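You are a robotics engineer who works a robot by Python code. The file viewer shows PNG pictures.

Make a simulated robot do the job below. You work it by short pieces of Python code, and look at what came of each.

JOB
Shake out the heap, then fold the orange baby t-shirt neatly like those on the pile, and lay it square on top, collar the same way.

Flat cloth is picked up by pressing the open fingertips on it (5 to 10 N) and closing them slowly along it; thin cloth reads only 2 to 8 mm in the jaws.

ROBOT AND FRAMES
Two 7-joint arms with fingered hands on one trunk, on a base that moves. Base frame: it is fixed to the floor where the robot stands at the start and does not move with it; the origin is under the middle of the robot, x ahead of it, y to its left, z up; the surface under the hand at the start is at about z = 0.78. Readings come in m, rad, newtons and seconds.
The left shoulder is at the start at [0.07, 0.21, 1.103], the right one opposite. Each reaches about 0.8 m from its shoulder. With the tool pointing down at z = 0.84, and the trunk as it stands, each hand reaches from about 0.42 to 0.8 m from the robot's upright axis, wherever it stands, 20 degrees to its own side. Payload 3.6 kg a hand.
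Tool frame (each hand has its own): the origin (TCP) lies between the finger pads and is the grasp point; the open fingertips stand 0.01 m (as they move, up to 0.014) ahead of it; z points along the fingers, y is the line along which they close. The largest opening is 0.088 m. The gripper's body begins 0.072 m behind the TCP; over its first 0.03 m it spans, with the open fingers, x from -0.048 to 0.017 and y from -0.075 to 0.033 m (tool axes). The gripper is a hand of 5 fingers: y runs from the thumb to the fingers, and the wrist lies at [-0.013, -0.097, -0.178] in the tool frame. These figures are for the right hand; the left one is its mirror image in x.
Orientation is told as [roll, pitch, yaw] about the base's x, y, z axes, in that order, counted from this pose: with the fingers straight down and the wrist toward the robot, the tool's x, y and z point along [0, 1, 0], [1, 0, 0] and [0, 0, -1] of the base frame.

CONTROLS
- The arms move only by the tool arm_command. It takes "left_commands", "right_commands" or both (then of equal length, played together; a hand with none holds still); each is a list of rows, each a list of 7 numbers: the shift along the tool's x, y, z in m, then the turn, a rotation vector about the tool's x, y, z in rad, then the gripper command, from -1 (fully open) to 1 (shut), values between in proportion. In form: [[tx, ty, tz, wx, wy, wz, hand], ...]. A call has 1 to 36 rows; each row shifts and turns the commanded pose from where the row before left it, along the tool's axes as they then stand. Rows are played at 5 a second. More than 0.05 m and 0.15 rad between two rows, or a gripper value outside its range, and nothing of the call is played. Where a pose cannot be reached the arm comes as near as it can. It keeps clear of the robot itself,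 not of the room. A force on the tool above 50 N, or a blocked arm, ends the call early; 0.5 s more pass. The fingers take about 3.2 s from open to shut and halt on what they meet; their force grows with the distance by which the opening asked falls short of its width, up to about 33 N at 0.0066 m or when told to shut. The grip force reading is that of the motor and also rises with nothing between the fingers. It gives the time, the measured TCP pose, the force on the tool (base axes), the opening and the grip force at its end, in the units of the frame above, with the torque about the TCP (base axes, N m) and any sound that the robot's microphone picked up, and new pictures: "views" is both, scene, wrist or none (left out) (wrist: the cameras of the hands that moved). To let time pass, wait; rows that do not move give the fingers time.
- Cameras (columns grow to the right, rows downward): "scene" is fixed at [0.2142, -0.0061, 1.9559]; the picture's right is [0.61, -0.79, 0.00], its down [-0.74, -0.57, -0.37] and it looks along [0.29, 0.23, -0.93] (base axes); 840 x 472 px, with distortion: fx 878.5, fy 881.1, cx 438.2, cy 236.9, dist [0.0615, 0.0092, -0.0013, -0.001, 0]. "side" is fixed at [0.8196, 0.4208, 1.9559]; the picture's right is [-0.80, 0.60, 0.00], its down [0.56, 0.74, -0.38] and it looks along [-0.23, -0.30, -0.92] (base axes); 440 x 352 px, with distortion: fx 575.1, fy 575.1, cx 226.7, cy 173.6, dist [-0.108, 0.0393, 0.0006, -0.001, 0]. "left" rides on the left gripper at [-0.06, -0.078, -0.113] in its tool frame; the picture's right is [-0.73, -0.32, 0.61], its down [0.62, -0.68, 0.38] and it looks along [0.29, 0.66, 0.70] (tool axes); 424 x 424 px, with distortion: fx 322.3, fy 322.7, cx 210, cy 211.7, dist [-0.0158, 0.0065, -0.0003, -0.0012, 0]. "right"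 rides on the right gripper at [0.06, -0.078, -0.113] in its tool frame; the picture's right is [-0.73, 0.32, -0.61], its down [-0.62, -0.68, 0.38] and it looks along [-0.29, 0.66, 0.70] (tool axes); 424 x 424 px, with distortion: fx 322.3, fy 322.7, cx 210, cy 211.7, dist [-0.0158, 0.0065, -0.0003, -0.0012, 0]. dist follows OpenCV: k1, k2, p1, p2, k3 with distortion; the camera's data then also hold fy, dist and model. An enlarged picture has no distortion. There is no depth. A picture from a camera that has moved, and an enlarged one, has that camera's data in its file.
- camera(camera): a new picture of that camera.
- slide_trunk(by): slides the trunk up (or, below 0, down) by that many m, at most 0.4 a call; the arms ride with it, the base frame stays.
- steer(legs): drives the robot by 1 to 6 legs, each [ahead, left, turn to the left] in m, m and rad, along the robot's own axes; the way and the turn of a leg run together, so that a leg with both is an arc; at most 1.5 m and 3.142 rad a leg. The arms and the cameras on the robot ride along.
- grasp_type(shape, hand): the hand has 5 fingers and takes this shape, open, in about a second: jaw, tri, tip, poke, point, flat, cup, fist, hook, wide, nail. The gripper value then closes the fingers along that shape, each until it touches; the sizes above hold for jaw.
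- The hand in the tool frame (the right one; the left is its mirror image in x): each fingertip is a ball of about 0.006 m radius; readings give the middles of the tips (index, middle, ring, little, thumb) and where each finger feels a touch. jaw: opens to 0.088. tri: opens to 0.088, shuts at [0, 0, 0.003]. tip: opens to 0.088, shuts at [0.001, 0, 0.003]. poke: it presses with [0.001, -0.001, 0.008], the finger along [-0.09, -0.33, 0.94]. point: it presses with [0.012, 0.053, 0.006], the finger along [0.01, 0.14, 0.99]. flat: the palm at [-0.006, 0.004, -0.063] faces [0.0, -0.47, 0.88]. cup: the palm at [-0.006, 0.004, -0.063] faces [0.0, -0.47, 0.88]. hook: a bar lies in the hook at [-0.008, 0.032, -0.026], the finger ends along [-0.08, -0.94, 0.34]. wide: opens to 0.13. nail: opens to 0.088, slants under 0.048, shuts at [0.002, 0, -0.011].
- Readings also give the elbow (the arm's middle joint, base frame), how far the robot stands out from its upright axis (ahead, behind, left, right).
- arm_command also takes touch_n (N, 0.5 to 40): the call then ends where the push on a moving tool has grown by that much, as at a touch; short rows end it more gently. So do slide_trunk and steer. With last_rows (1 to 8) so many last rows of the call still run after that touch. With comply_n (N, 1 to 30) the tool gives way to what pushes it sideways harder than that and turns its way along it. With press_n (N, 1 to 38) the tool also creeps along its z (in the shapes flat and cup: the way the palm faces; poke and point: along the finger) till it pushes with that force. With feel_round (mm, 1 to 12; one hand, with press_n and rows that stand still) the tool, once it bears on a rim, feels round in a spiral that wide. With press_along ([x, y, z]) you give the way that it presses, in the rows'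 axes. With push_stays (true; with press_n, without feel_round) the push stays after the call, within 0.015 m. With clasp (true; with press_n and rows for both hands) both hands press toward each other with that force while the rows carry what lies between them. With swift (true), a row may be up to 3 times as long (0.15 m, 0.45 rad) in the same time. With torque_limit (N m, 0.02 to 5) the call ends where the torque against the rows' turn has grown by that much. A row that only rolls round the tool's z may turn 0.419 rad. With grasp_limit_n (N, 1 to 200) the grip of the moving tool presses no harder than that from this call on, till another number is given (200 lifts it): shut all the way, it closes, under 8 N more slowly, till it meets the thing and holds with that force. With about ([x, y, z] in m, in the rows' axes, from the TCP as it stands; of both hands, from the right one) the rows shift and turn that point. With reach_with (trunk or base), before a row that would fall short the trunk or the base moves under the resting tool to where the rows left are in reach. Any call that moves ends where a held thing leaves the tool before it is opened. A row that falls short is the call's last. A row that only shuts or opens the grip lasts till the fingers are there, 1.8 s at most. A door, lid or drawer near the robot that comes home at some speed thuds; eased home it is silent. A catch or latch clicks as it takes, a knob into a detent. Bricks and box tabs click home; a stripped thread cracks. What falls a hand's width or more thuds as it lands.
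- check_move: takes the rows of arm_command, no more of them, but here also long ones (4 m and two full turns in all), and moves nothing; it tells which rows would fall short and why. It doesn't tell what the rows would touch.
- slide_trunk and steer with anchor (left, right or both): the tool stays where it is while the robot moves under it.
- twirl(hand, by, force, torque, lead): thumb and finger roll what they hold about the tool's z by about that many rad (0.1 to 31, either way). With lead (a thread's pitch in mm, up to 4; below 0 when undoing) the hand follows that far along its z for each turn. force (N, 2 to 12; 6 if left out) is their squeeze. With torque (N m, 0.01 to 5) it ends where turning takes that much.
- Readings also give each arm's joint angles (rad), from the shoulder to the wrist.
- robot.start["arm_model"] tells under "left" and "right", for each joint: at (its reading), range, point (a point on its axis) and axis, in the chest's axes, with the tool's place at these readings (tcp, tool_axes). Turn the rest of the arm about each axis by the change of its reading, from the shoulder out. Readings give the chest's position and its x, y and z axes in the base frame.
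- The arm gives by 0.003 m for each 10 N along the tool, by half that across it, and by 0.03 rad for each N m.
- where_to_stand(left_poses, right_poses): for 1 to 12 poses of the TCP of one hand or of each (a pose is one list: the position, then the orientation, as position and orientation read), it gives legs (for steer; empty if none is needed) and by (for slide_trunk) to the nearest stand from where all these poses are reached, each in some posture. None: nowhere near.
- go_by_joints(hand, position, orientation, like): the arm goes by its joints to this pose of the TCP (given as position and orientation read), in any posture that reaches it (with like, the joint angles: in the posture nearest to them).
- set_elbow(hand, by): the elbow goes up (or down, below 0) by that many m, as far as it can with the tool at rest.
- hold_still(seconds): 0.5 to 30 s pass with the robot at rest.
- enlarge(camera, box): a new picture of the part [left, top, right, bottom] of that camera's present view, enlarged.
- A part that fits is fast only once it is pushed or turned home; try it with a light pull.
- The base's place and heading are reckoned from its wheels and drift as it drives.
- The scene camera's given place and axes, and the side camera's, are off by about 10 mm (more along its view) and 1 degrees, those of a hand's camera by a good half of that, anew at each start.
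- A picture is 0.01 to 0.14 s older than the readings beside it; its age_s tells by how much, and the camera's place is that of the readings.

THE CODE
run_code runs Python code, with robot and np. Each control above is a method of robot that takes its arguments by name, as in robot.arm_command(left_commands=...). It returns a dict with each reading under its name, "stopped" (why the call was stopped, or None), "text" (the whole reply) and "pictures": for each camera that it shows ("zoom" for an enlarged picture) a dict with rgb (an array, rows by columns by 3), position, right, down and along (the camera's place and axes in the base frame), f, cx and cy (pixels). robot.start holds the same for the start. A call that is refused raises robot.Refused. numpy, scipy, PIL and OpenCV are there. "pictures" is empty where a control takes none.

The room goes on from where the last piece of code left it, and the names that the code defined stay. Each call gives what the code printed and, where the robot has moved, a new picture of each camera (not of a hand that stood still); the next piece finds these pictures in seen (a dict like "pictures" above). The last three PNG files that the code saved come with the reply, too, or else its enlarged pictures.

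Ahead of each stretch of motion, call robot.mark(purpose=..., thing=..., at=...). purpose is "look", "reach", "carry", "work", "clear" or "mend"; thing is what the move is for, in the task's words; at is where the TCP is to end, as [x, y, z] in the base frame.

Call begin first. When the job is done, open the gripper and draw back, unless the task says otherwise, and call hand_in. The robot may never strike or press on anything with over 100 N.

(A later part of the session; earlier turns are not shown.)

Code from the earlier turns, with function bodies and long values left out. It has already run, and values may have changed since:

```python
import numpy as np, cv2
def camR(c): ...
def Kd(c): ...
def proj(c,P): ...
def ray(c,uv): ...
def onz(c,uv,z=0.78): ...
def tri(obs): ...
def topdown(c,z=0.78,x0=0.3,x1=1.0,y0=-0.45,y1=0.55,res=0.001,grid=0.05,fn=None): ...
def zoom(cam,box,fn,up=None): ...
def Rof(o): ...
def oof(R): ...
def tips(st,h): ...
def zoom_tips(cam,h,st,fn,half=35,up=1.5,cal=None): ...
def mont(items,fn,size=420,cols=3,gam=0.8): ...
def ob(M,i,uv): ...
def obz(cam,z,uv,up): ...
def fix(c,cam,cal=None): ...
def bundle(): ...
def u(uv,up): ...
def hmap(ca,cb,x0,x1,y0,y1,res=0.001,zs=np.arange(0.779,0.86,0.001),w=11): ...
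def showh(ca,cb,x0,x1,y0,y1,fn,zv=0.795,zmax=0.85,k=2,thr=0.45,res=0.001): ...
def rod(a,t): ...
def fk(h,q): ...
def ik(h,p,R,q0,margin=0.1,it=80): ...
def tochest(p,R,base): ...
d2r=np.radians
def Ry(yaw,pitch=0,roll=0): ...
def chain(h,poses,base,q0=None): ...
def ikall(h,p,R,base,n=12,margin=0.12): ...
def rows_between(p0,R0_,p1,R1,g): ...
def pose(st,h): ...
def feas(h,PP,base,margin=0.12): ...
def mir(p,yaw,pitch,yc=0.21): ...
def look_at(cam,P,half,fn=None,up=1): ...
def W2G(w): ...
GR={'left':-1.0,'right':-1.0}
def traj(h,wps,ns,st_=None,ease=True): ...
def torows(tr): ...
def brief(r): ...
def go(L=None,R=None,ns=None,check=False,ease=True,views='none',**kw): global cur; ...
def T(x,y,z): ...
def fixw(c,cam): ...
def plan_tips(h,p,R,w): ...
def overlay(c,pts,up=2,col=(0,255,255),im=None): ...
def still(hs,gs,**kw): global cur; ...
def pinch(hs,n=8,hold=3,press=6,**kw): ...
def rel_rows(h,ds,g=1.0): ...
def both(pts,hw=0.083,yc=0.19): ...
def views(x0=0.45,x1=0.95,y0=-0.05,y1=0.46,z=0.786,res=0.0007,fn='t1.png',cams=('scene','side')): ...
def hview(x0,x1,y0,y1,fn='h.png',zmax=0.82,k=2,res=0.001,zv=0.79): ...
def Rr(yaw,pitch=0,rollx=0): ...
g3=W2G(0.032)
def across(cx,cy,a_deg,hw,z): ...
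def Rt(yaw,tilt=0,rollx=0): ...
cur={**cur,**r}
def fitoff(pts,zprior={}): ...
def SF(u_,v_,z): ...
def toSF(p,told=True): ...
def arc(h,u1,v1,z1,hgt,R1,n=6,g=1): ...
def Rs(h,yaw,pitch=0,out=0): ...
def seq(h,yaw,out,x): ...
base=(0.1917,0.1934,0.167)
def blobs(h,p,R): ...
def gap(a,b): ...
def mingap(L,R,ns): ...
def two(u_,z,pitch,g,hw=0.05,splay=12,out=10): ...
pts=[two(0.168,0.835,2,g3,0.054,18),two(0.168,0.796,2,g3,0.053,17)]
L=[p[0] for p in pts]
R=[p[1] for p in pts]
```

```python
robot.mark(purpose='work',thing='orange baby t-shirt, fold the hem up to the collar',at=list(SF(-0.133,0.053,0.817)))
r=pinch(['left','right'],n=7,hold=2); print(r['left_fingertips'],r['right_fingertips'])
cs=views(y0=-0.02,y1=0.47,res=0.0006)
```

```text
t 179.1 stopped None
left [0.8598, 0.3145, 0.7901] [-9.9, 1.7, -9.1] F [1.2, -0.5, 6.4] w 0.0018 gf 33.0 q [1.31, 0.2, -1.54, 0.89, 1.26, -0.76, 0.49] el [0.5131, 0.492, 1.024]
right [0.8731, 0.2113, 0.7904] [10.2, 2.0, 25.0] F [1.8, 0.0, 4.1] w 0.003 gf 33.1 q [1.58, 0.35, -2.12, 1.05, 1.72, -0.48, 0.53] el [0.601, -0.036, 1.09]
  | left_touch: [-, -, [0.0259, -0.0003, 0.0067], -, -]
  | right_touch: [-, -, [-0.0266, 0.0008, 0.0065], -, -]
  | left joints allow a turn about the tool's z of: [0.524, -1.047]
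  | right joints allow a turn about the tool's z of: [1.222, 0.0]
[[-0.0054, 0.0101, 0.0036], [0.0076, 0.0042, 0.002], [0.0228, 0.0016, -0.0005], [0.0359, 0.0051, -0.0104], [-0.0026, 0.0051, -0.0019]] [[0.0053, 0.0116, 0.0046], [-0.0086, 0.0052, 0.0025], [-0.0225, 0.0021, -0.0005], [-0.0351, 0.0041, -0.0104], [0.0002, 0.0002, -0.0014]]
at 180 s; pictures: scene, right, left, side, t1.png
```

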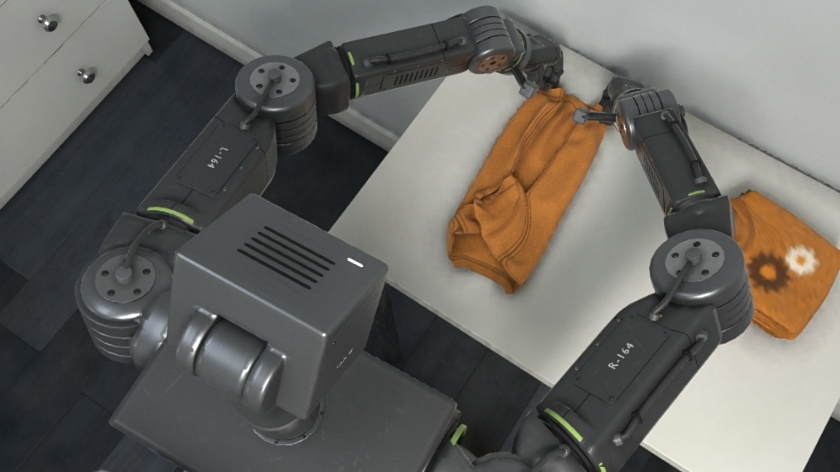

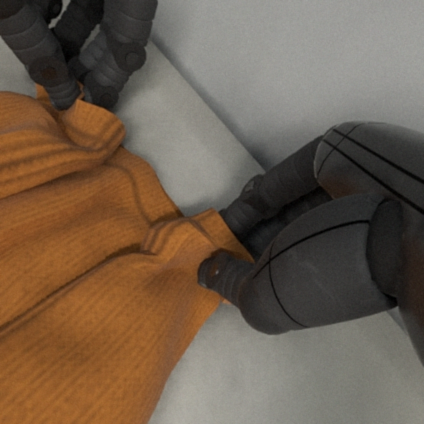

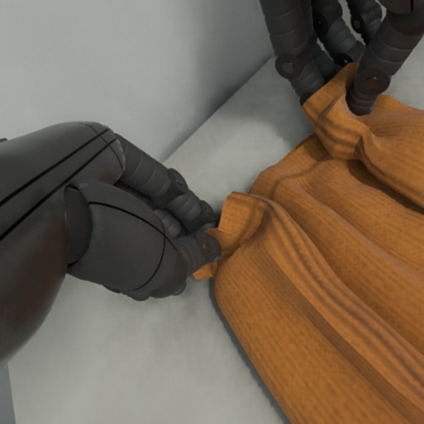

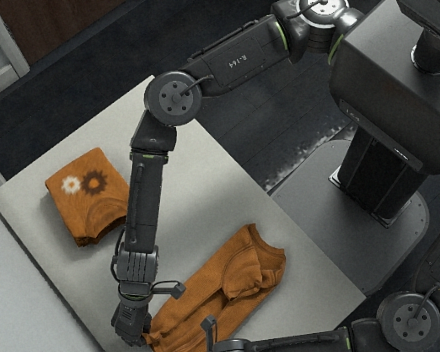

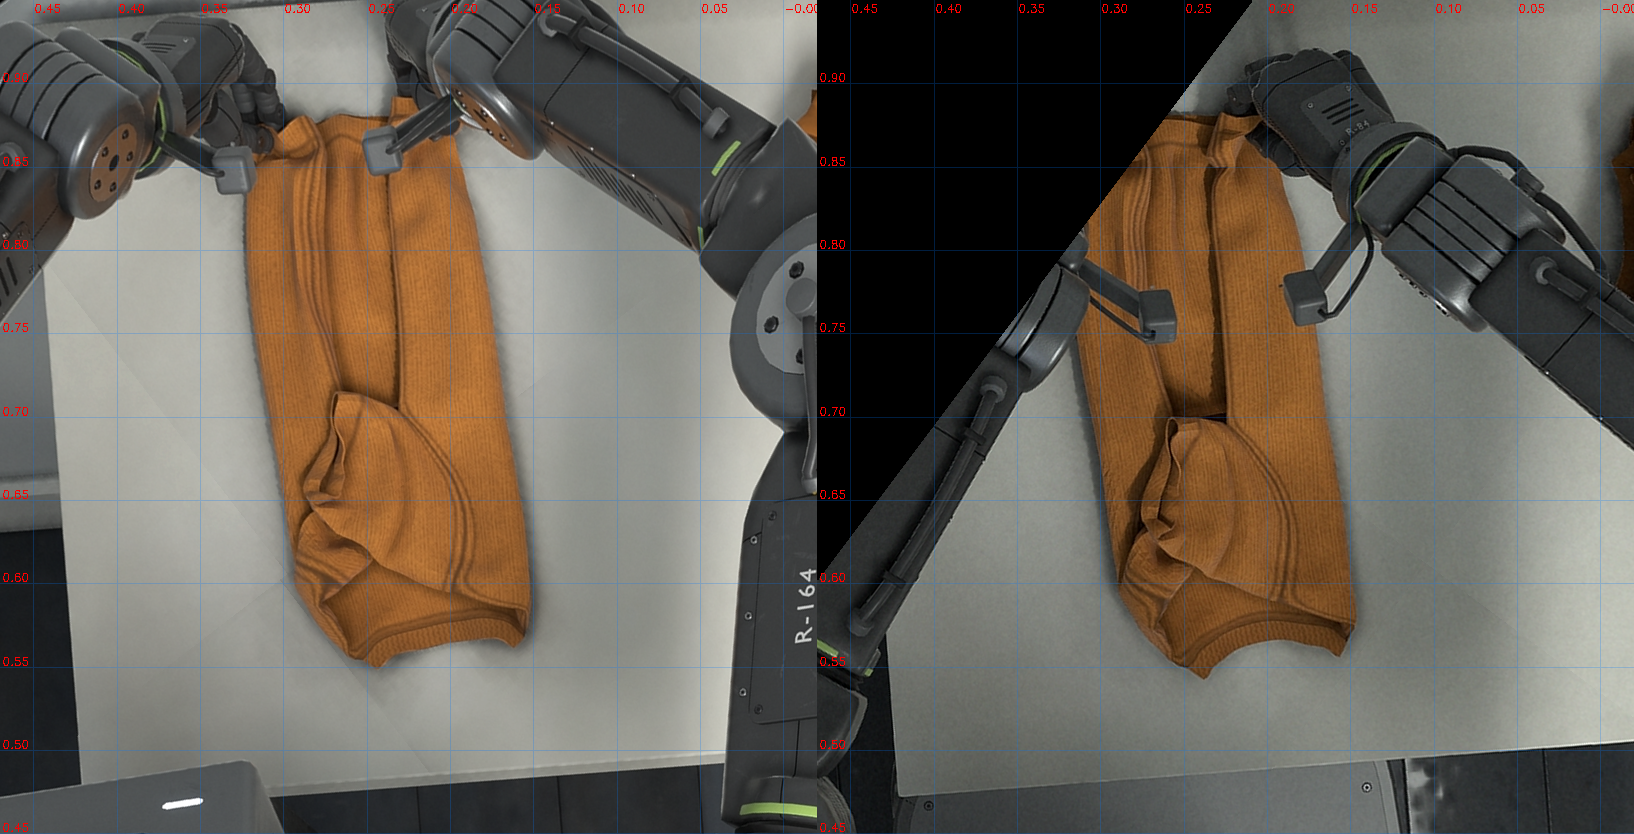

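```python
O=np.array([0.716,0.237]); AX=d2r(8.0)
print(toSF(cur['left_position']),toSF(cur['right_position']))
pts=[two(0.14,0.815,0,1,0.056,15),two(0.08,0.875,-4,1,0.058,11),two(0.015,0.912,-8,1,0.058,8)]
L=[p[0] for p in pts]; R=[p[1] for p in pts]; print(mingap(L,R,[3,4,4]))
r=go(L=L,R=R,ns=[3,4,4])
```

```text
[0.15260194 0.05257356] [ 0.15140984 -0.05147311]
0.015
t 183.0 stopped None
left [0.7223, 0.3005, 0.91] [-10.1, -7.7, 0.2] F [-0.1, -0.8, -0.5] w 0.0 gf 14.6 q [1.45, 0.61, -1.53, 1.96, 0.75, -1.18, 1.39] el [0.464, 0.603, 1.071]
right [0.7382, 0.1857, 0.9089] [10.1, -7.9, 16.3] F [0.8, 0.2, -0.5] w 0.0 gf 14.5 q [1.89, 0.75, -2.07, 2.06, 0.81, -0.87, 1.61] el [0.556, -0.156, 1.165]
  | left joints allow a turn about the tool's z of: [2.269, -2.094]
  | right joints allow a turn about the tool's z of: [2.269, -0.698]
at 183 s; pictures: scene, right, left, side
```

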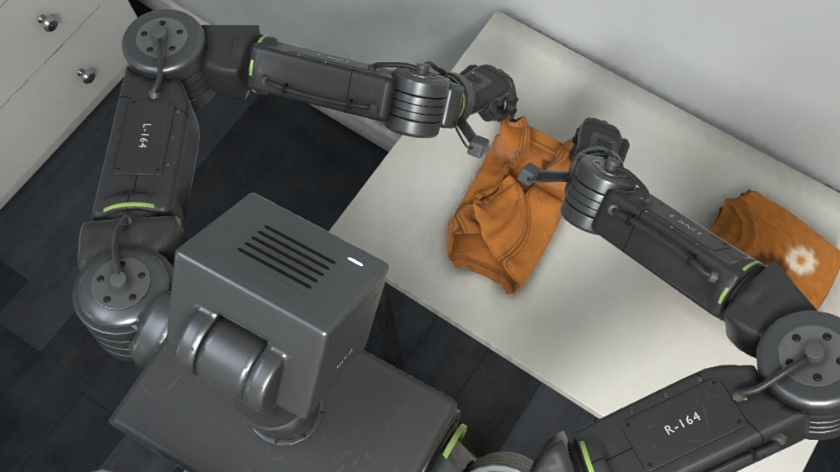

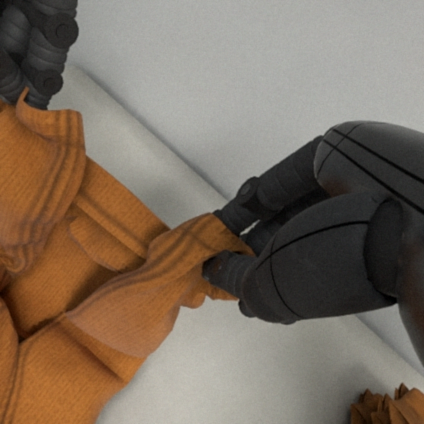

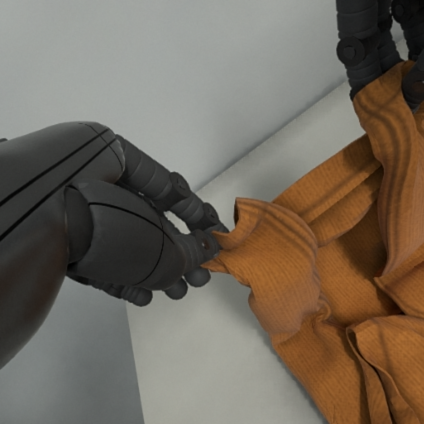

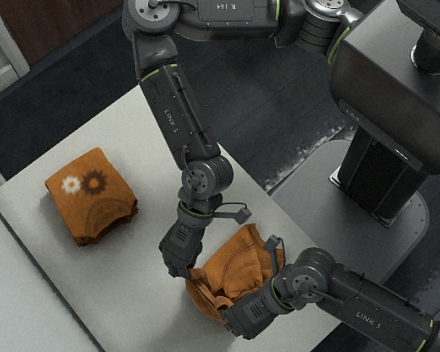

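```python
print(cur['left_fingertips'],cur['right_fingertips'])
M=mont([('scene',(525,170),75),('side',(225,290),55),('left',(290,260),130),('right',(130,220),130)],'m1.png',size=640,cols=2,gam=0.85)
```

```text
[[-0.0079, 0.0104, 0.0058], [0.0092, -0.0015, 0.0002], [0.0236, -0.0014, 0.0], [0.0364, 0.001, -0.0105], [-0.0025, 0.007, -0.0014]] [[0.0076, 0.0108, 0.0049], [-0.0103, 0.0058, 0.0032], [-0.0233, -0.0002, 0.0001], [-0.0365, 0.0008, -0.0097], [-0.0008, 0.0046, -0.0018]]
at 183 s; pictures: m1.png
```

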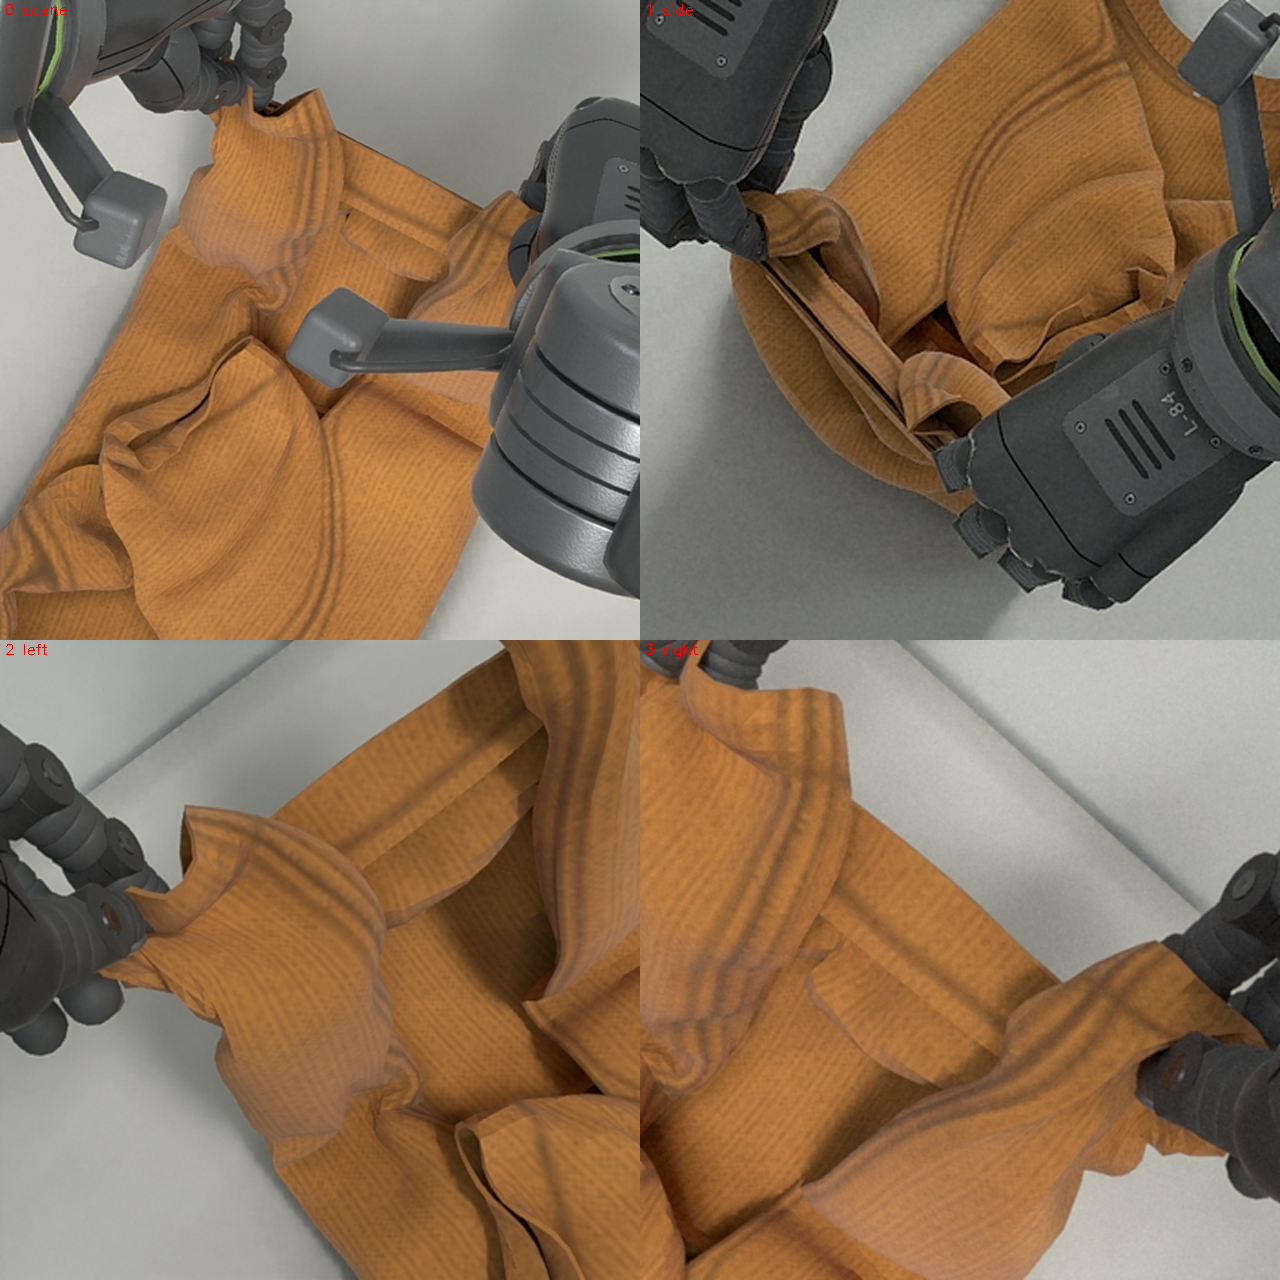

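```python
pts=[two(-0.06,0.882,-11,1,0.061,8),two(-0.135,0.822,-14,1,0.062,8)]
L=[p[0] for p in pts]; R=[p[1] for p in pts]; print(mingap(L,R,[5,7]))
go(L=L,R=R,ns=[5,7],check=True)
r=go(L=L,R=R,ns=[5,7])
cs=views(x0=0.46,x1=0.82,y0=0.04,y1=0.42,res=0.0005,z=0.795)
```

```text
0.015
left max step [0.019 0.014]
right max step [0.019 0.013]
every row is in reach
left fingertips at the last pose, as now bent (base frame): [[0.584, 0.275, 0.82], [0.572, 0.292, 0.819], [0.573, 0.306, 0.817], [0.573, 0.321, 0.825], [0.58, 0.282, 0.825]]
right fingertips at the last pose, as now bent (base frame): [[0.6, 0.172, 0.821], [0.601, 0.155, 0.818], [0.599, 0.139, 0.818], [0.602, 0.126, 0.826], [0.595, 0.162, 0.824]]
t 186.4 stopped None
left [0.573, 0.2833, 0.8218] [-10.1, -13.9, 0.2] F [0.3, -1.1, 0.5] w 0.0 gf 14.6 q [1.47, 0.59, -2.07, 2.43, 0.16, -1.42, 2.02] el [0.464, 0.602, 1.061]
right [0.5931, 0.1619, 0.8207] [9.9, -13.9, 15.6] F [-0.1, 0.5, 0.5] w 0.0 gf 14.4 q [1.54, 0.82, -2.2, 2.51, 0.06, -1.32, 2.03] el [0.552, -0.174, 1.08]
  | left joints allow a turn about the tool's z of: [5.061, 0.0]
  | right joints allow a turn about the tool's z of: [0.0, -5.934]
at 189 s; pictures: scene, right, left, side, t1.png
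```

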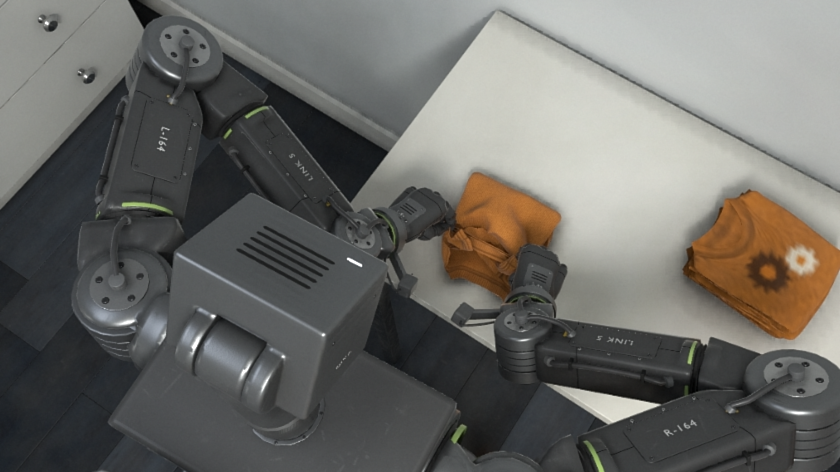

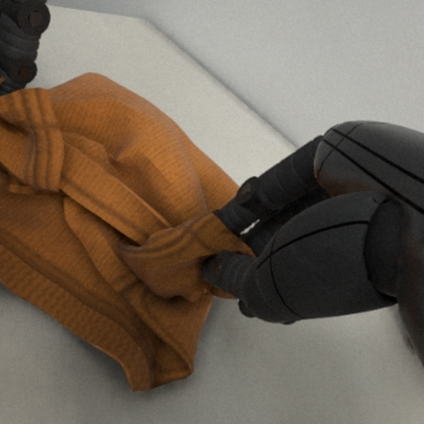

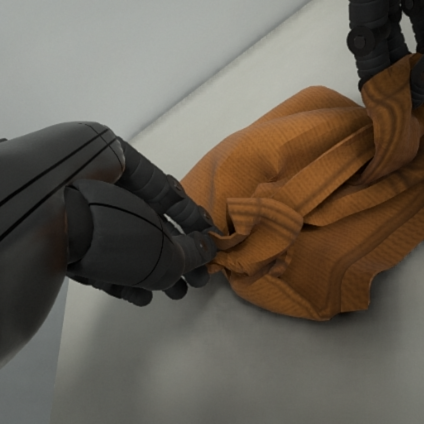

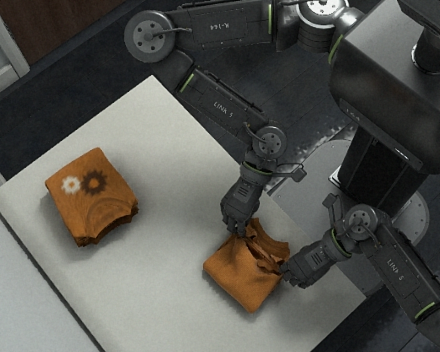

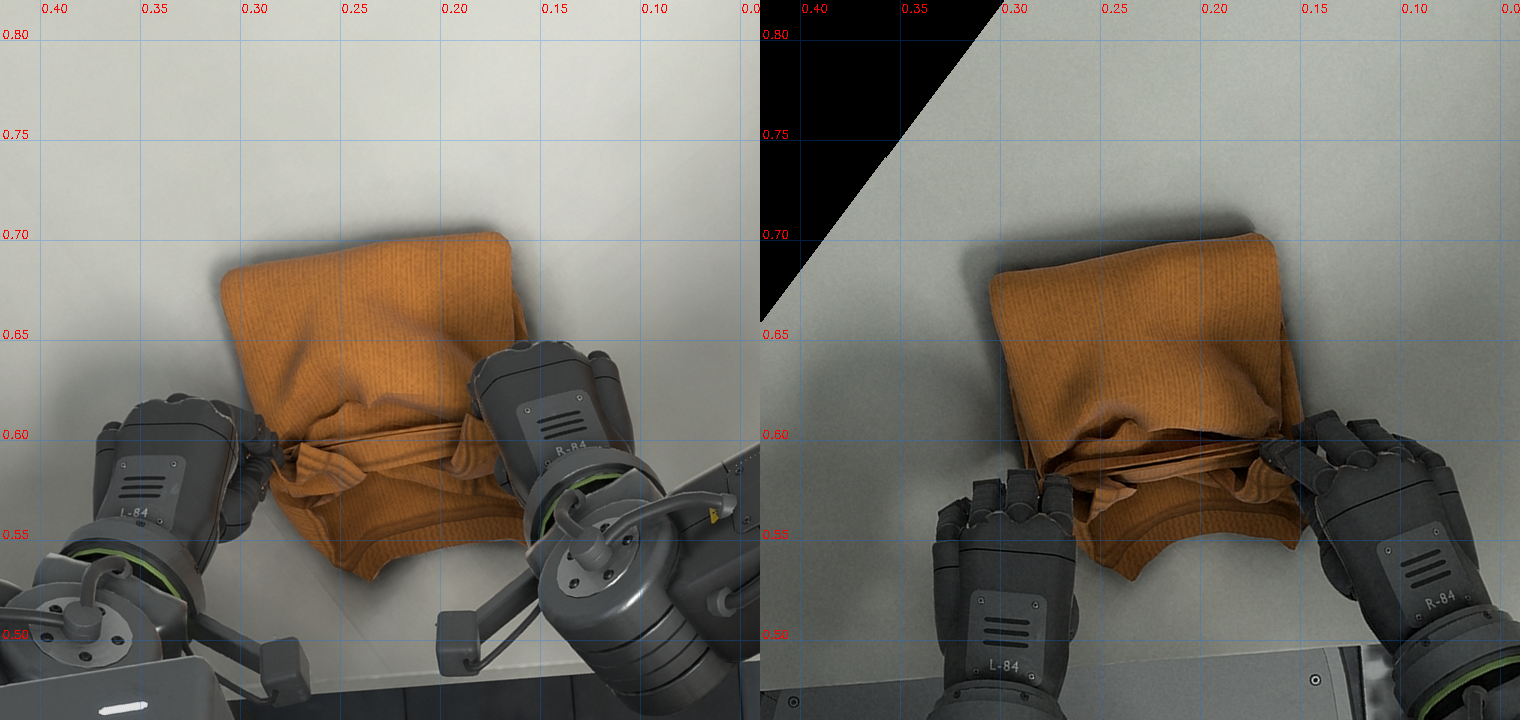

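```python
robot.mark(purpose='work',thing='orange baby t-shirt, fold the hem up to the collar',at=list(SF(-0.163,0.062,0.814)))
r=robot.slide_trunk(by=0.13,anchor='both'); cur={**cur,**r}; brief(r); print(r['chest position'])
pts=[two(-0.15,0.823,-16,1,0.062,8),two(-0.165,0.813,-18,1,0.062,8)]
L=[p[0] for p in pts]; R=[p[1] for p in pts]
go(L=L,R=R,ns=[3,3],check=True)
```

```text
t 189.8 stopped None
left [0.5731, 0.2833, 0.8219] [-10.0, -13.8, 0.2] F [0.5, -0.8, 0.4] w 0.0 gf 14.7 q [1.47, 0.59, -2.07, 2.43, 0.16, -1.42, 2.02] el [0.464, 0.602, 1.061]
right [0.5931, 0.1618, 0.8207] [9.9, -13.9, 15.6] F [-0.3, 0.7, 0.7] w 0.0 gf 15.0 q [1.54, 0.82, -2.2, 2.51, 0.06, -1.32, 2.03] el [0.552, -0.174, 1.08]
  | right hand out of reach, approached as far as the arm can: row 1
[0.1942, 0.1911, 1.1033]
left max step [0.007 0.015]
right max step [0.007 0.014]
left hand would fall short: row 4, 5, 6 (row 4: joint 3, 4, 6 at its end (1 is at the shoulder); short by 0.004 m and 0.017 rad; another posture of the arm reaches the last pose; with reach_with the robot looks for a place from which the rows are in reach)
right hand would fall short: row 1, 2, 3, 4, 6 (row 1: joint 4 at its end (1 is at the shoulder); short by 0.004 m and 0.0 rad; the last pose is in reach with the trunk moved by 0.05 m; with reach_with the robot looks for a place from which the rows are in reach)
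left fingertips at the last pose, as now bent (base frame): [[0.556, 0.275, 0.812], [0.542, 0.289, 0.81], [0.545, 0.303, 0.808], [0.544, 0.317, 0.816], [0.55, 0.28, 0.816]]
right fingertips at the last pose, as now bent (base frame): [[0.569, 0.167, 0.812], [0.571, 0.151, 0.809], [0.569, 0.135, 0.809], [0.571, 0.121, 0.817], [0.565, 0.158, 0.815]]
at 190 s; pictures: scene, side
```

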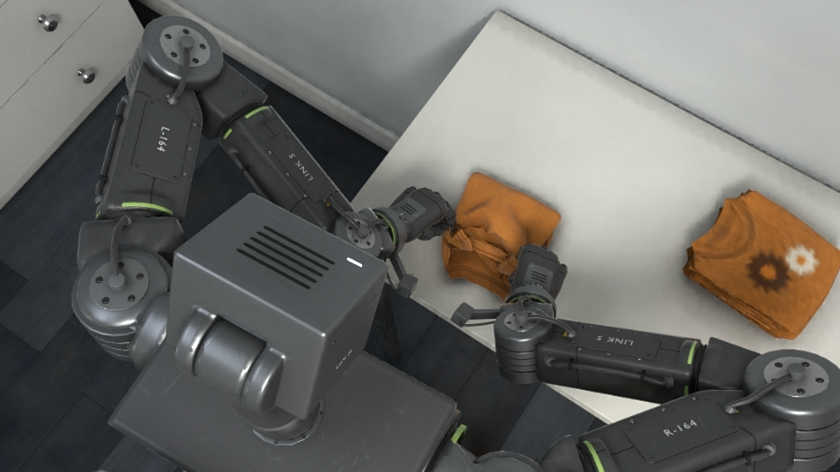

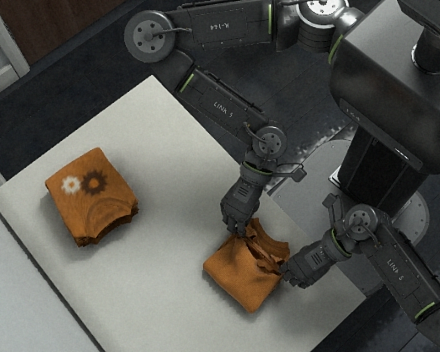

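```python
pts=[two(-0.148,0.823,-6,1,0.062,11),two(-0.165,0.814,0,1,0.062,14)]
L=[p[0] for p in pts]; R=[p[1] for p in pts]; print(mingap(L,R,[3,4]))
go(L=L,R=R,ns=[3,4],check=True)
```

```text
0.023
left max step [0.006 0.057]
right max step [0.006 0.059]
right hand would fall short: row 2 (row 2: joint 4 at its end (1 is at the shoulder); short by 0.007 m and 0.052 rad; the last pose is in reach with the trunk moved by 0.05 m; with reach_with the robot looks for a place from which the rows are in reach)
left fingertips at the last pose, as now bent (base frame): [[0.555, 0.274, 0.809], [0.542, 0.289, 0.812], [0.546, 0.303, 0.809], [0.549, 0.317, 0.817], [0.551, 0.28, 0.815]]
right fingertips at the last pose, as now bent (base frame): [[0.568, 0.168, 0.81], [0.57, 0.152, 0.808], [0.57, 0.135, 0.81], [0.576, 0.123, 0.818], [0.565, 0.158, 0.815]]
at 194 s; pictures: scene, side
```

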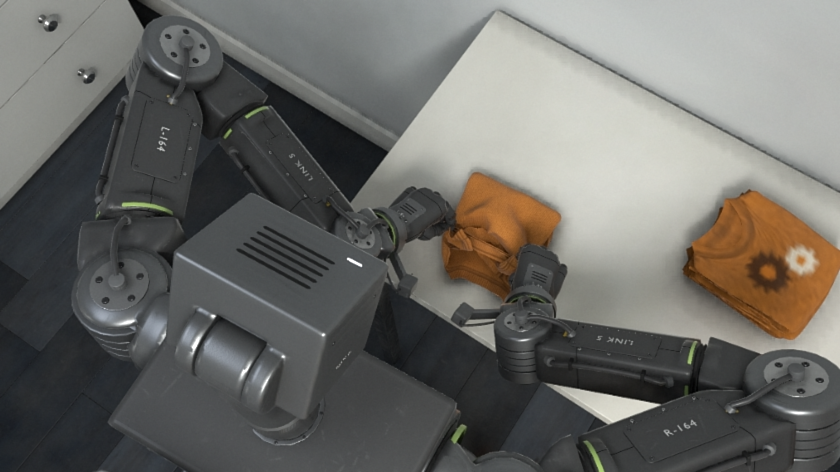

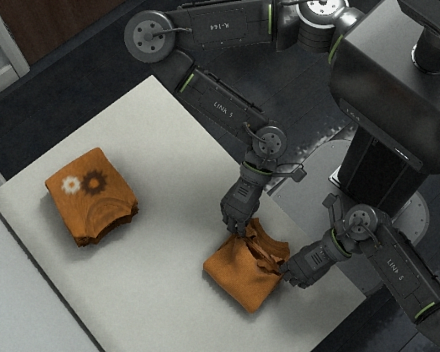

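```python
pts=[two(-0.139,0.824,-4,1,0.062,12),two(-0.165,0.816,4,1,0.062,16)]
L=[p[0] for p in pts]; R=[p[1] for p in pts]; print(mingap(L,R,[3,4]))
go(L=L,R=R,ns=[3,4],check=True)
r=go(L=L,R=R,ns=[3,4])
cs=views(x0=0.46,x1=0.82,y0=0.04,y1=0.42,res=0.0005,z=0.795)
```

```text
0.023
left max step [0.009 0.072]
right max step [0.008 0.074]
every row is in reach
left fingertips at the last pose, as now bent (base frame): [[0.554, 0.274, 0.81], [0.543, 0.289, 0.814], [0.546, 0.302, 0.811], [0.551, 0.316, 0.819], [0.551, 0.279, 0.817]]
right fingertips at the last pose, as now bent (base frame): [[0.567, 0.168, 0.811], [0.57, 0.152, 0.81], [0.571, 0.135, 0.812], [0.578, 0.124, 0.819], [0.565, 0.159, 0.817]]
t 200.2 stopped None
left [0.5449, 0.28, 0.8159] [-9.9, 3.7, -8.1] F [0.4, -0.7, 1.5] w 0.0 gf 14.8 q [1.6, 0.62, -2.04, 2.4, 0.6, -1.14, 1.82] el [0.461, 0.609, 1.096]
right [0.5608, 0.1571, 0.8163] [10.1, 3.9, 24.0] F [1.4, 0.6, -0.2] w 0.0 gf 15.0 q [1.72, 0.84, -2.22, 2.5, 0.53, -1.04, 1.81] el [0.549, -0.179, 1.118]
  | left joints allow a turn about the tool's z of: [1.047, -2.269]
  | right joints allow a turn about the tool's z of: [1.396, -0.698]
at 203 s; pictures: scene, right, left, side, t1.png
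```

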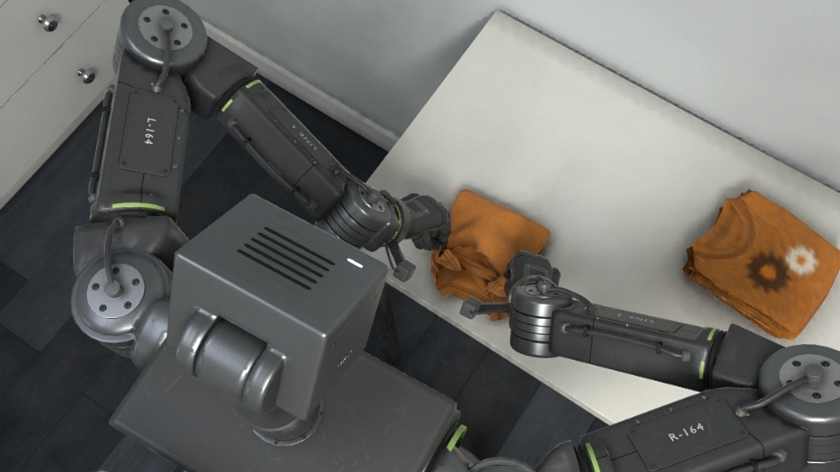

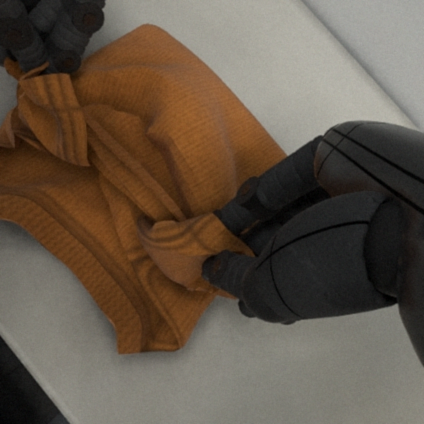

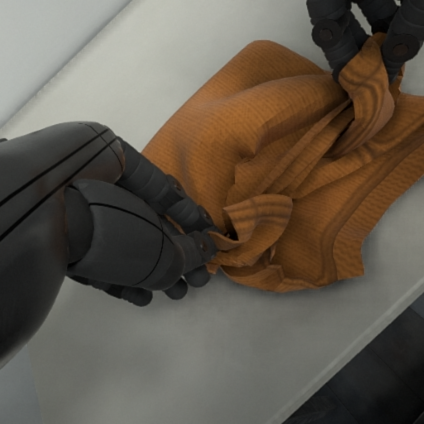

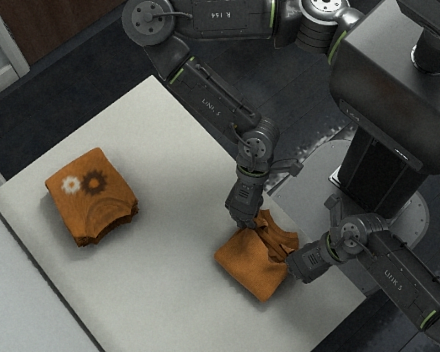

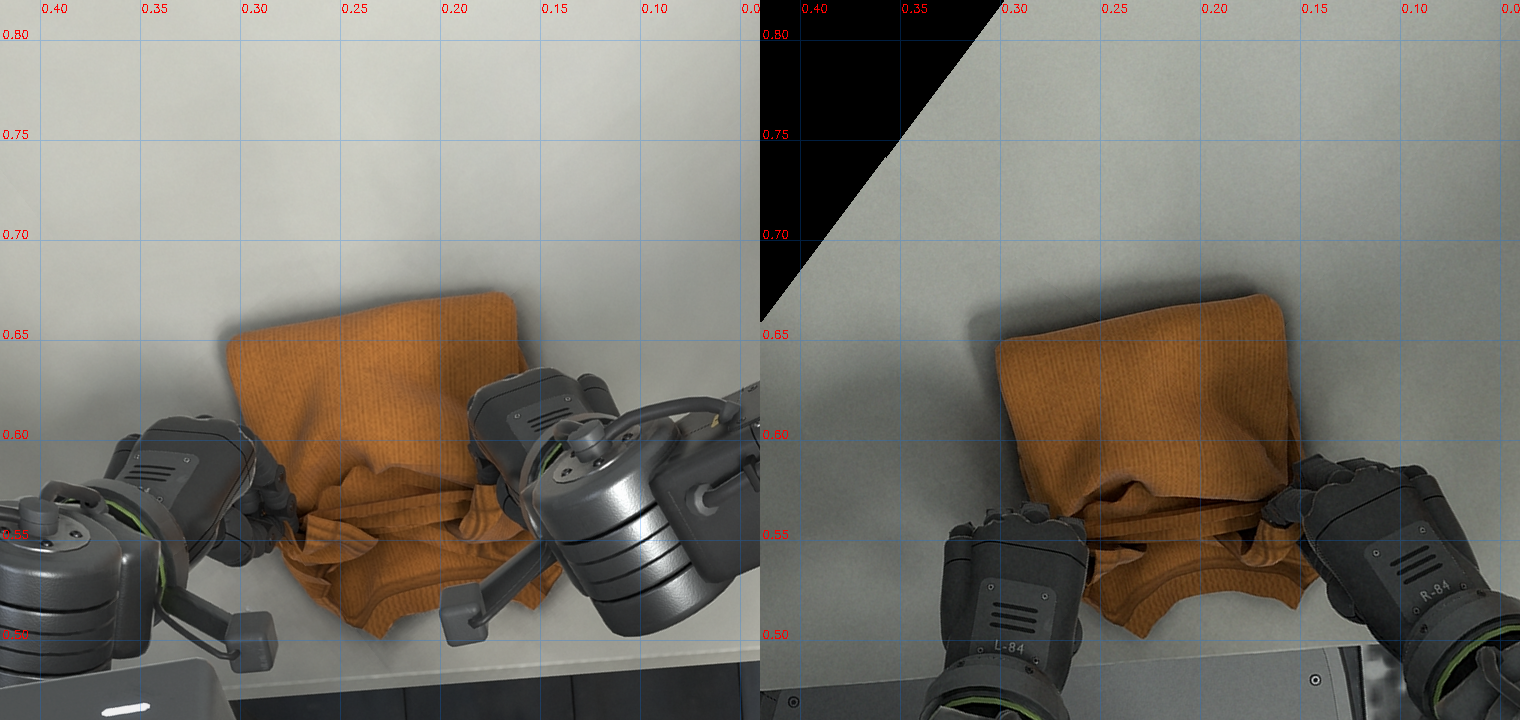

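```python
robot.mark(purpose='clear',thing='orange baby t-shirt, hem',at=list(SF(-0.12,0.13,0.90)))
pts=[two(-0.166,0.816,5,W2G(0.01),0.062,16),two(-0.174,0.816,9,g3,0.062,17),two(-0.18,0.85,12,g3,0.068,20),two(-0.12,0.905,4,g3,0.13,36,4)]
L=[p[0] for p in pts]; R=[p[1] for p in pts]; print(mingap(L,R,[4,4,4,6]))
go(L=L,R=R,ns=[4,4,4,6],check=True)
r=go(L=L,R=R,ns=[4,4,4,6])
cs=views(x0=0.46,x1=0.82,y0=0.04,y1=0.42,res=0.0005,z=0.795)
```

```text
0.034
left max step [0.021 0.072]
right max step [0.021 0.072]
every row is in reach
left fingertips at the last pose, as now bent (base frame): [[0.586, 0.344, 0.899], [0.581, 0.362, 0.904], [0.588, 0.374, 0.903], [0.597, 0.385, 0.912], [0.585, 0.35, 0.906]]
right fingertips at the last pose, as now bent (base frame): [[0.618, 0.108, 0.9], [0.626, 0.094, 0.9], [0.633, 0.079, 0.903], [0.643, 0.071, 0.912], [0.619, 0.099, 0.905]]
t 207.7 stopped None
left [0.5781, 0.353, 0.9044] [-3.9, 4.1, -28.0] F [0.1, -0.9, 0.7] w 0.03 gf 0.1 q [1.94, 0.91, -2.04, 2.34, 1.19, -0.86, 0.96] el [0.385, 0.666, 1.166]
right [0.6166, 0.096, 0.9047] [3.9, 4.0, 44.1] F [0.2, -0.2, -0.5] w 0.0318 gf 0.1 q [2.03, 1.16, -2.14, 2.38, 1.26, -0.84, 0.75] el [0.475, -0.25, 1.154]
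  | left joints allow a turn about the tool's z of: [2.269, -2.618]
  | right joints allow a turn about the tool's z of: [2.618, -2.269]
at 208 s; pictures: scene, right, left, side, t1.png
```

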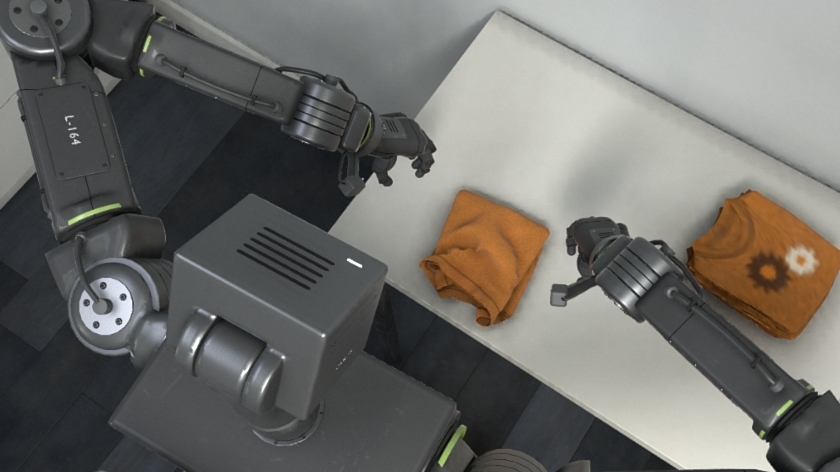

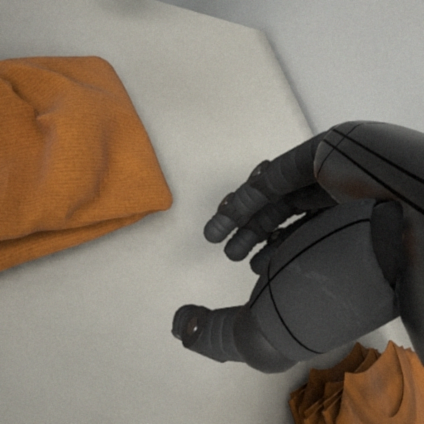

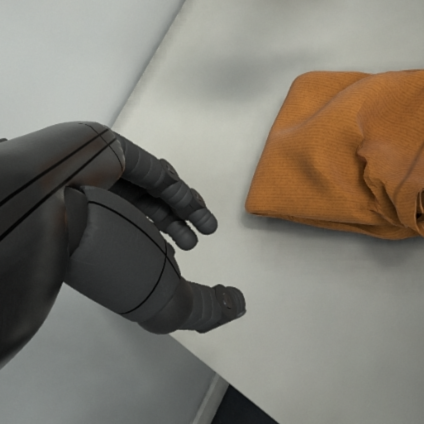

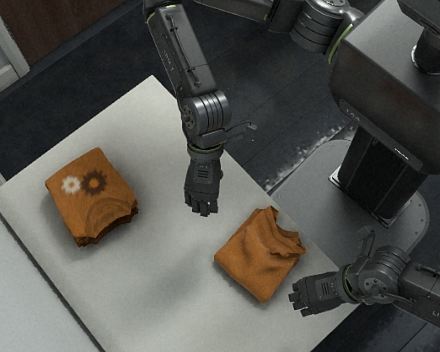

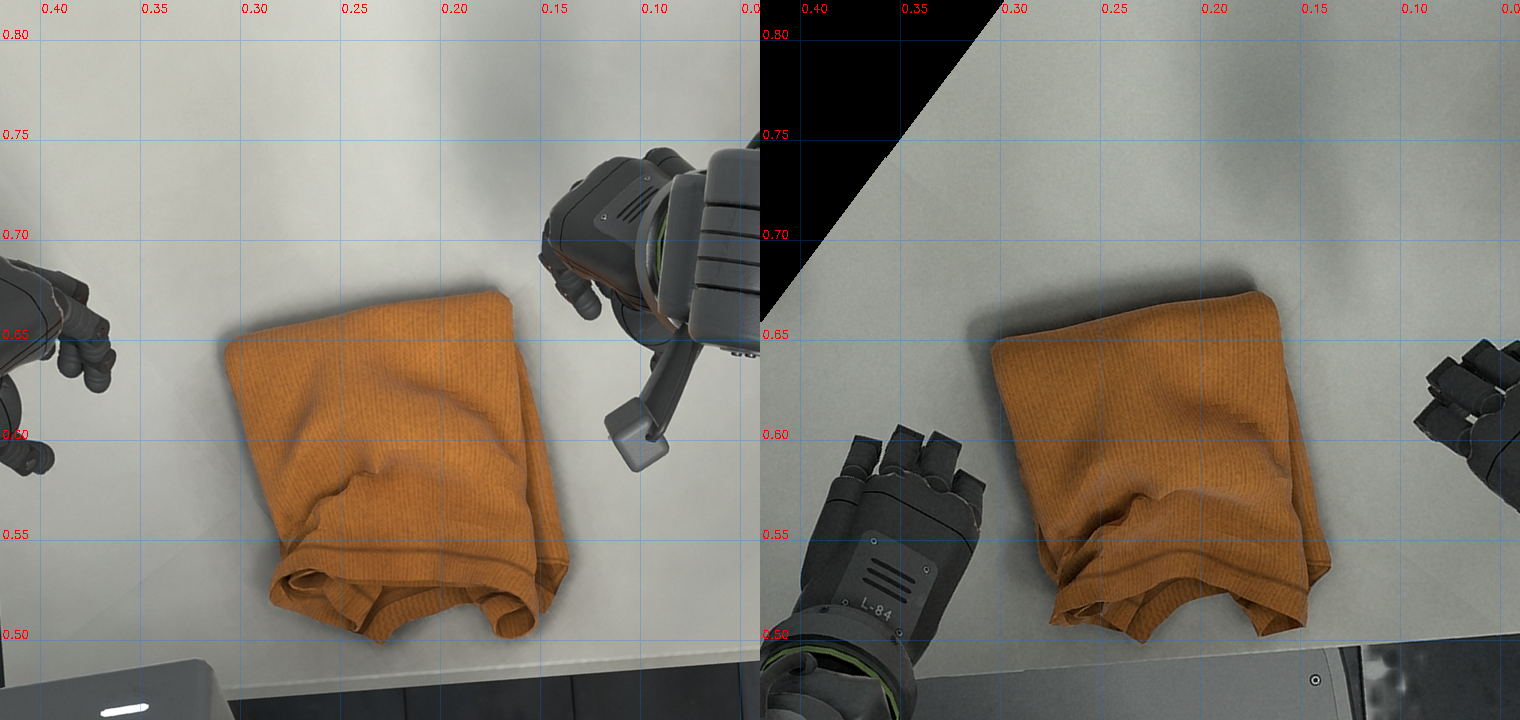

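```python
M=mont([('scene',(478,270),70),('side',(265,248),52)],'m1.png',size=720,cols=2,gam=0.9)
H,Q=hview(0.48,0.70,0.11,0.33,k=3,res=0.001,zmax=0.85,zv=0.80)
```

```text
at 208 s; pictures: m1.png, h.png
```

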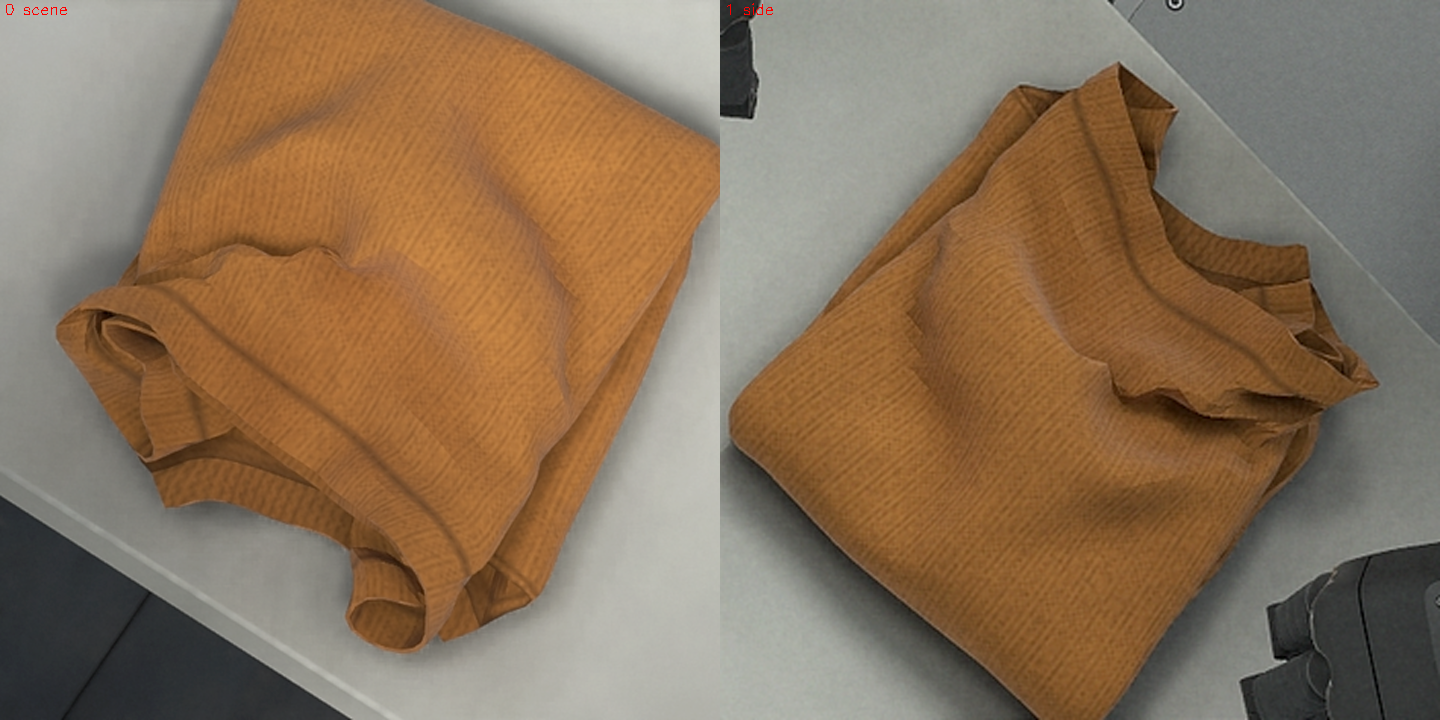

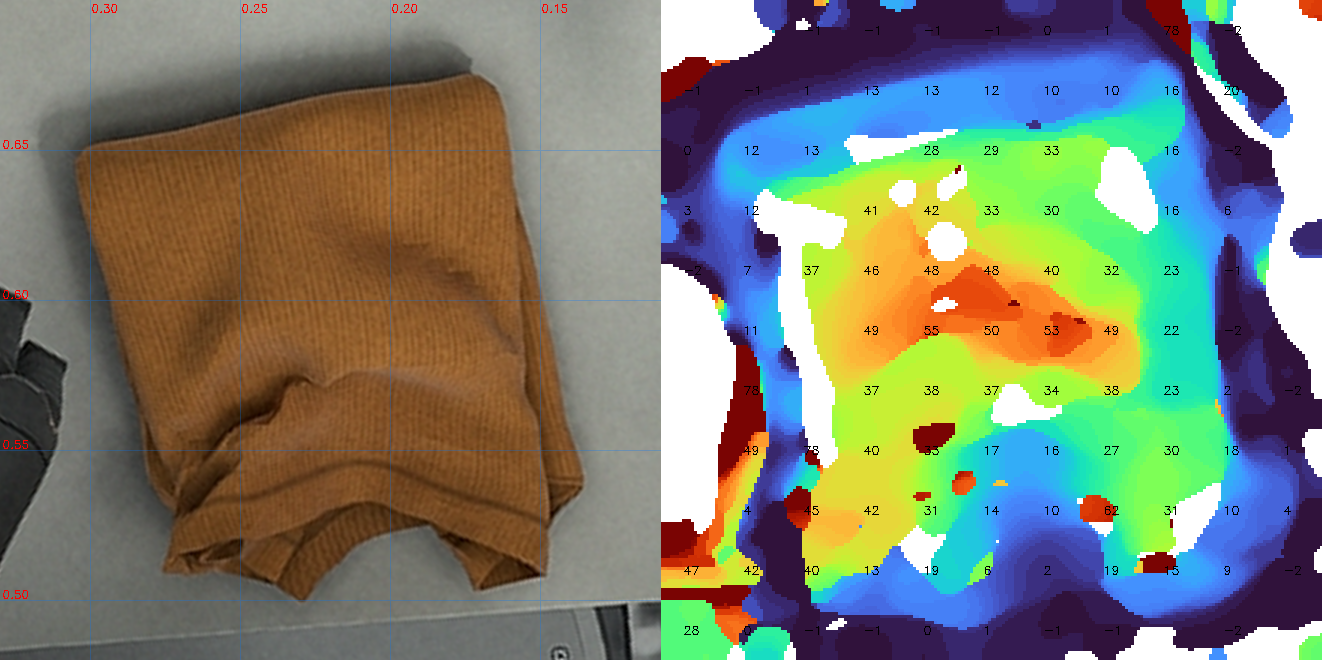

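```python
def best(h,PP,base): return max(feas(h,PP,base,margin=0.15))
def fin(h,x,out,yaw=90):
    return [([x,-0.19,1.03],Rs(h,yaw,0,out)),([x,-0.10,0.94],Rs(h,yaw,6,out)),([x,-0.015,0.875],Rs(h,yaw,12,out))]
print('gap',gap(([0.75,0,0.87],Rs('left',90,12,36)),([0.855,0,0.87],Rs('right',90,12,3))))
res=[]
for bx,by,bh in [(0.24,-0.15,0.2),(0.24,-0.2,0.35),(0.26,-0.25,0.5),(0.28,-0.33,0.6),(0.30,-0.40,0.78),(0.30,-0.35,0.78),(0.33,-0.45,0.9)]:
    leg=(0.565-bx)*np.cos(bh)+(-0.25-by)*np.sin(bh)
    for cz in(1.25,1.35):
        b=(bx,by,bh,cz); print(b,'leg',round(leg-0.28,3),feas('left',fin('left',0.75,36),b,0.15),feas('right',fin('right',0.855,3),b,0.15))
def clampP(h,v,out):
    return [([0.45,v,0.80],Rs(h,9,-55,out)),([0.48,v,0.80],Rs(h,9,-55,out)),([0.52,v,0.90],Rs(h,9,-30,out)),([0.58,v,1.0],Rs(h,9,-10,out))]
for b in [(0.19,0.19,0.167,1.1),(0.19,0.19,0.167,1.25),(0.1,0.17,0.167,1.1),(0.1,0.17,0.167,1.2),(0.03,0.15,0.167,1.1),(0.03,0.15,0.167,1.2),(-0.03,0.13,0.167,1.1)]:
    print(b,feas('left',clampP('left',0.25,36),b,0.15),feas('right',clampP('right',0.15,3),b,0.15),feas('right',clampP('right',0.15,12),b,0.15))
```

```text
gap 0.020566654484550903
(0.24, -0.15, 0.2, 1.25) leg 0.019 [127, 99, 39] [0, 0, 17]
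(0.24, -0.15, 0.2, 1.35) leg 0.019 [136, 57, 0] [0, 0, 49]
(0.24, -0.2, 0.35, 1.25) leg 0.008 [115, 86, 27] [0, 0, 10]
(0.24, -0.2, 0.35, 1.35) leg 0.008 [121, 43, 0] [0, 0, 42]
(0.26, -0.25, 0.5, 1.25) leg -0.012 [106, 72, 17] [0, 0, 0]
(0.26, -0.25, 0.5, 1.35) leg -0.012 [103, 28, 0] [0, 0, 25]
(0.28, -0.33, 0.6, 1.25) leg 0.0 [80, 50, 0] [0, 0, 3]
(0.28, -0.33, 0.6, 1.35) leg 0.0 [72, 2, 0] [0, 0, 36]
(0.3, -0.4, 0.78, 1.25) leg 0.014 [54, 18, 0] [0, 0, 1]
(0.3, -0.4, 0.78, 1.35) leg 0.014 [51, 0, 0] [0, 0, 34]
(0.3, -0.35, 0.78, 1.25) leg -0.021 [76, 37, 0] [0, 0, 0]
(0.3, -0.35, 0.78, 1.35) leg -0.021 [67, 0, 0] [0, 0, 5]
(0.33, -0.45, 0.9, 1.25) leg 0.023 [39, 0, 0] [0, 0, 0]
(0.33, -0.45, 0.9, 1.35) leg 0.023 [34, 0, 0] [0, 0, 29]
(0.19, 0.19, 0.167, 1.1) [0, 0, 81, 44] [0, 0, 112, 59] [0, 0, 126, 68]
(0.19, 0.19, 0.167, 1.25) [0, 0, 0, 14] [0, 0, 5, 54] [0, 0, 8, 61]
(0.1, 0.17, 0.167, 1.1) [0, 0, 20, 0] [0, 0, 58, 0] [0, 0, 67, 0]
(0.1, 0.17, 0.167, 1.2) [0, 0, 0, 0] [0, 0, 2, 0] [0, 0, 6, 0]
(0.03, 0.15, 0.167, 1.1) [0, 0, 0, 0] [0, 0, 0, 0] [0, 0, 3, 0]
(0.03, 0.15, 0.167, 1.2) [0, 0, 0, 0] [0, 0, 0, 0] [0, 0, 0, 0]
(-0.03, 0.13, 0.167, 1.1) [0, 0, 0, 0] [0, 0, 0, 0] [0, 0, 0, 0]
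at 208 s; pictures: none, as the robot has not moved
```

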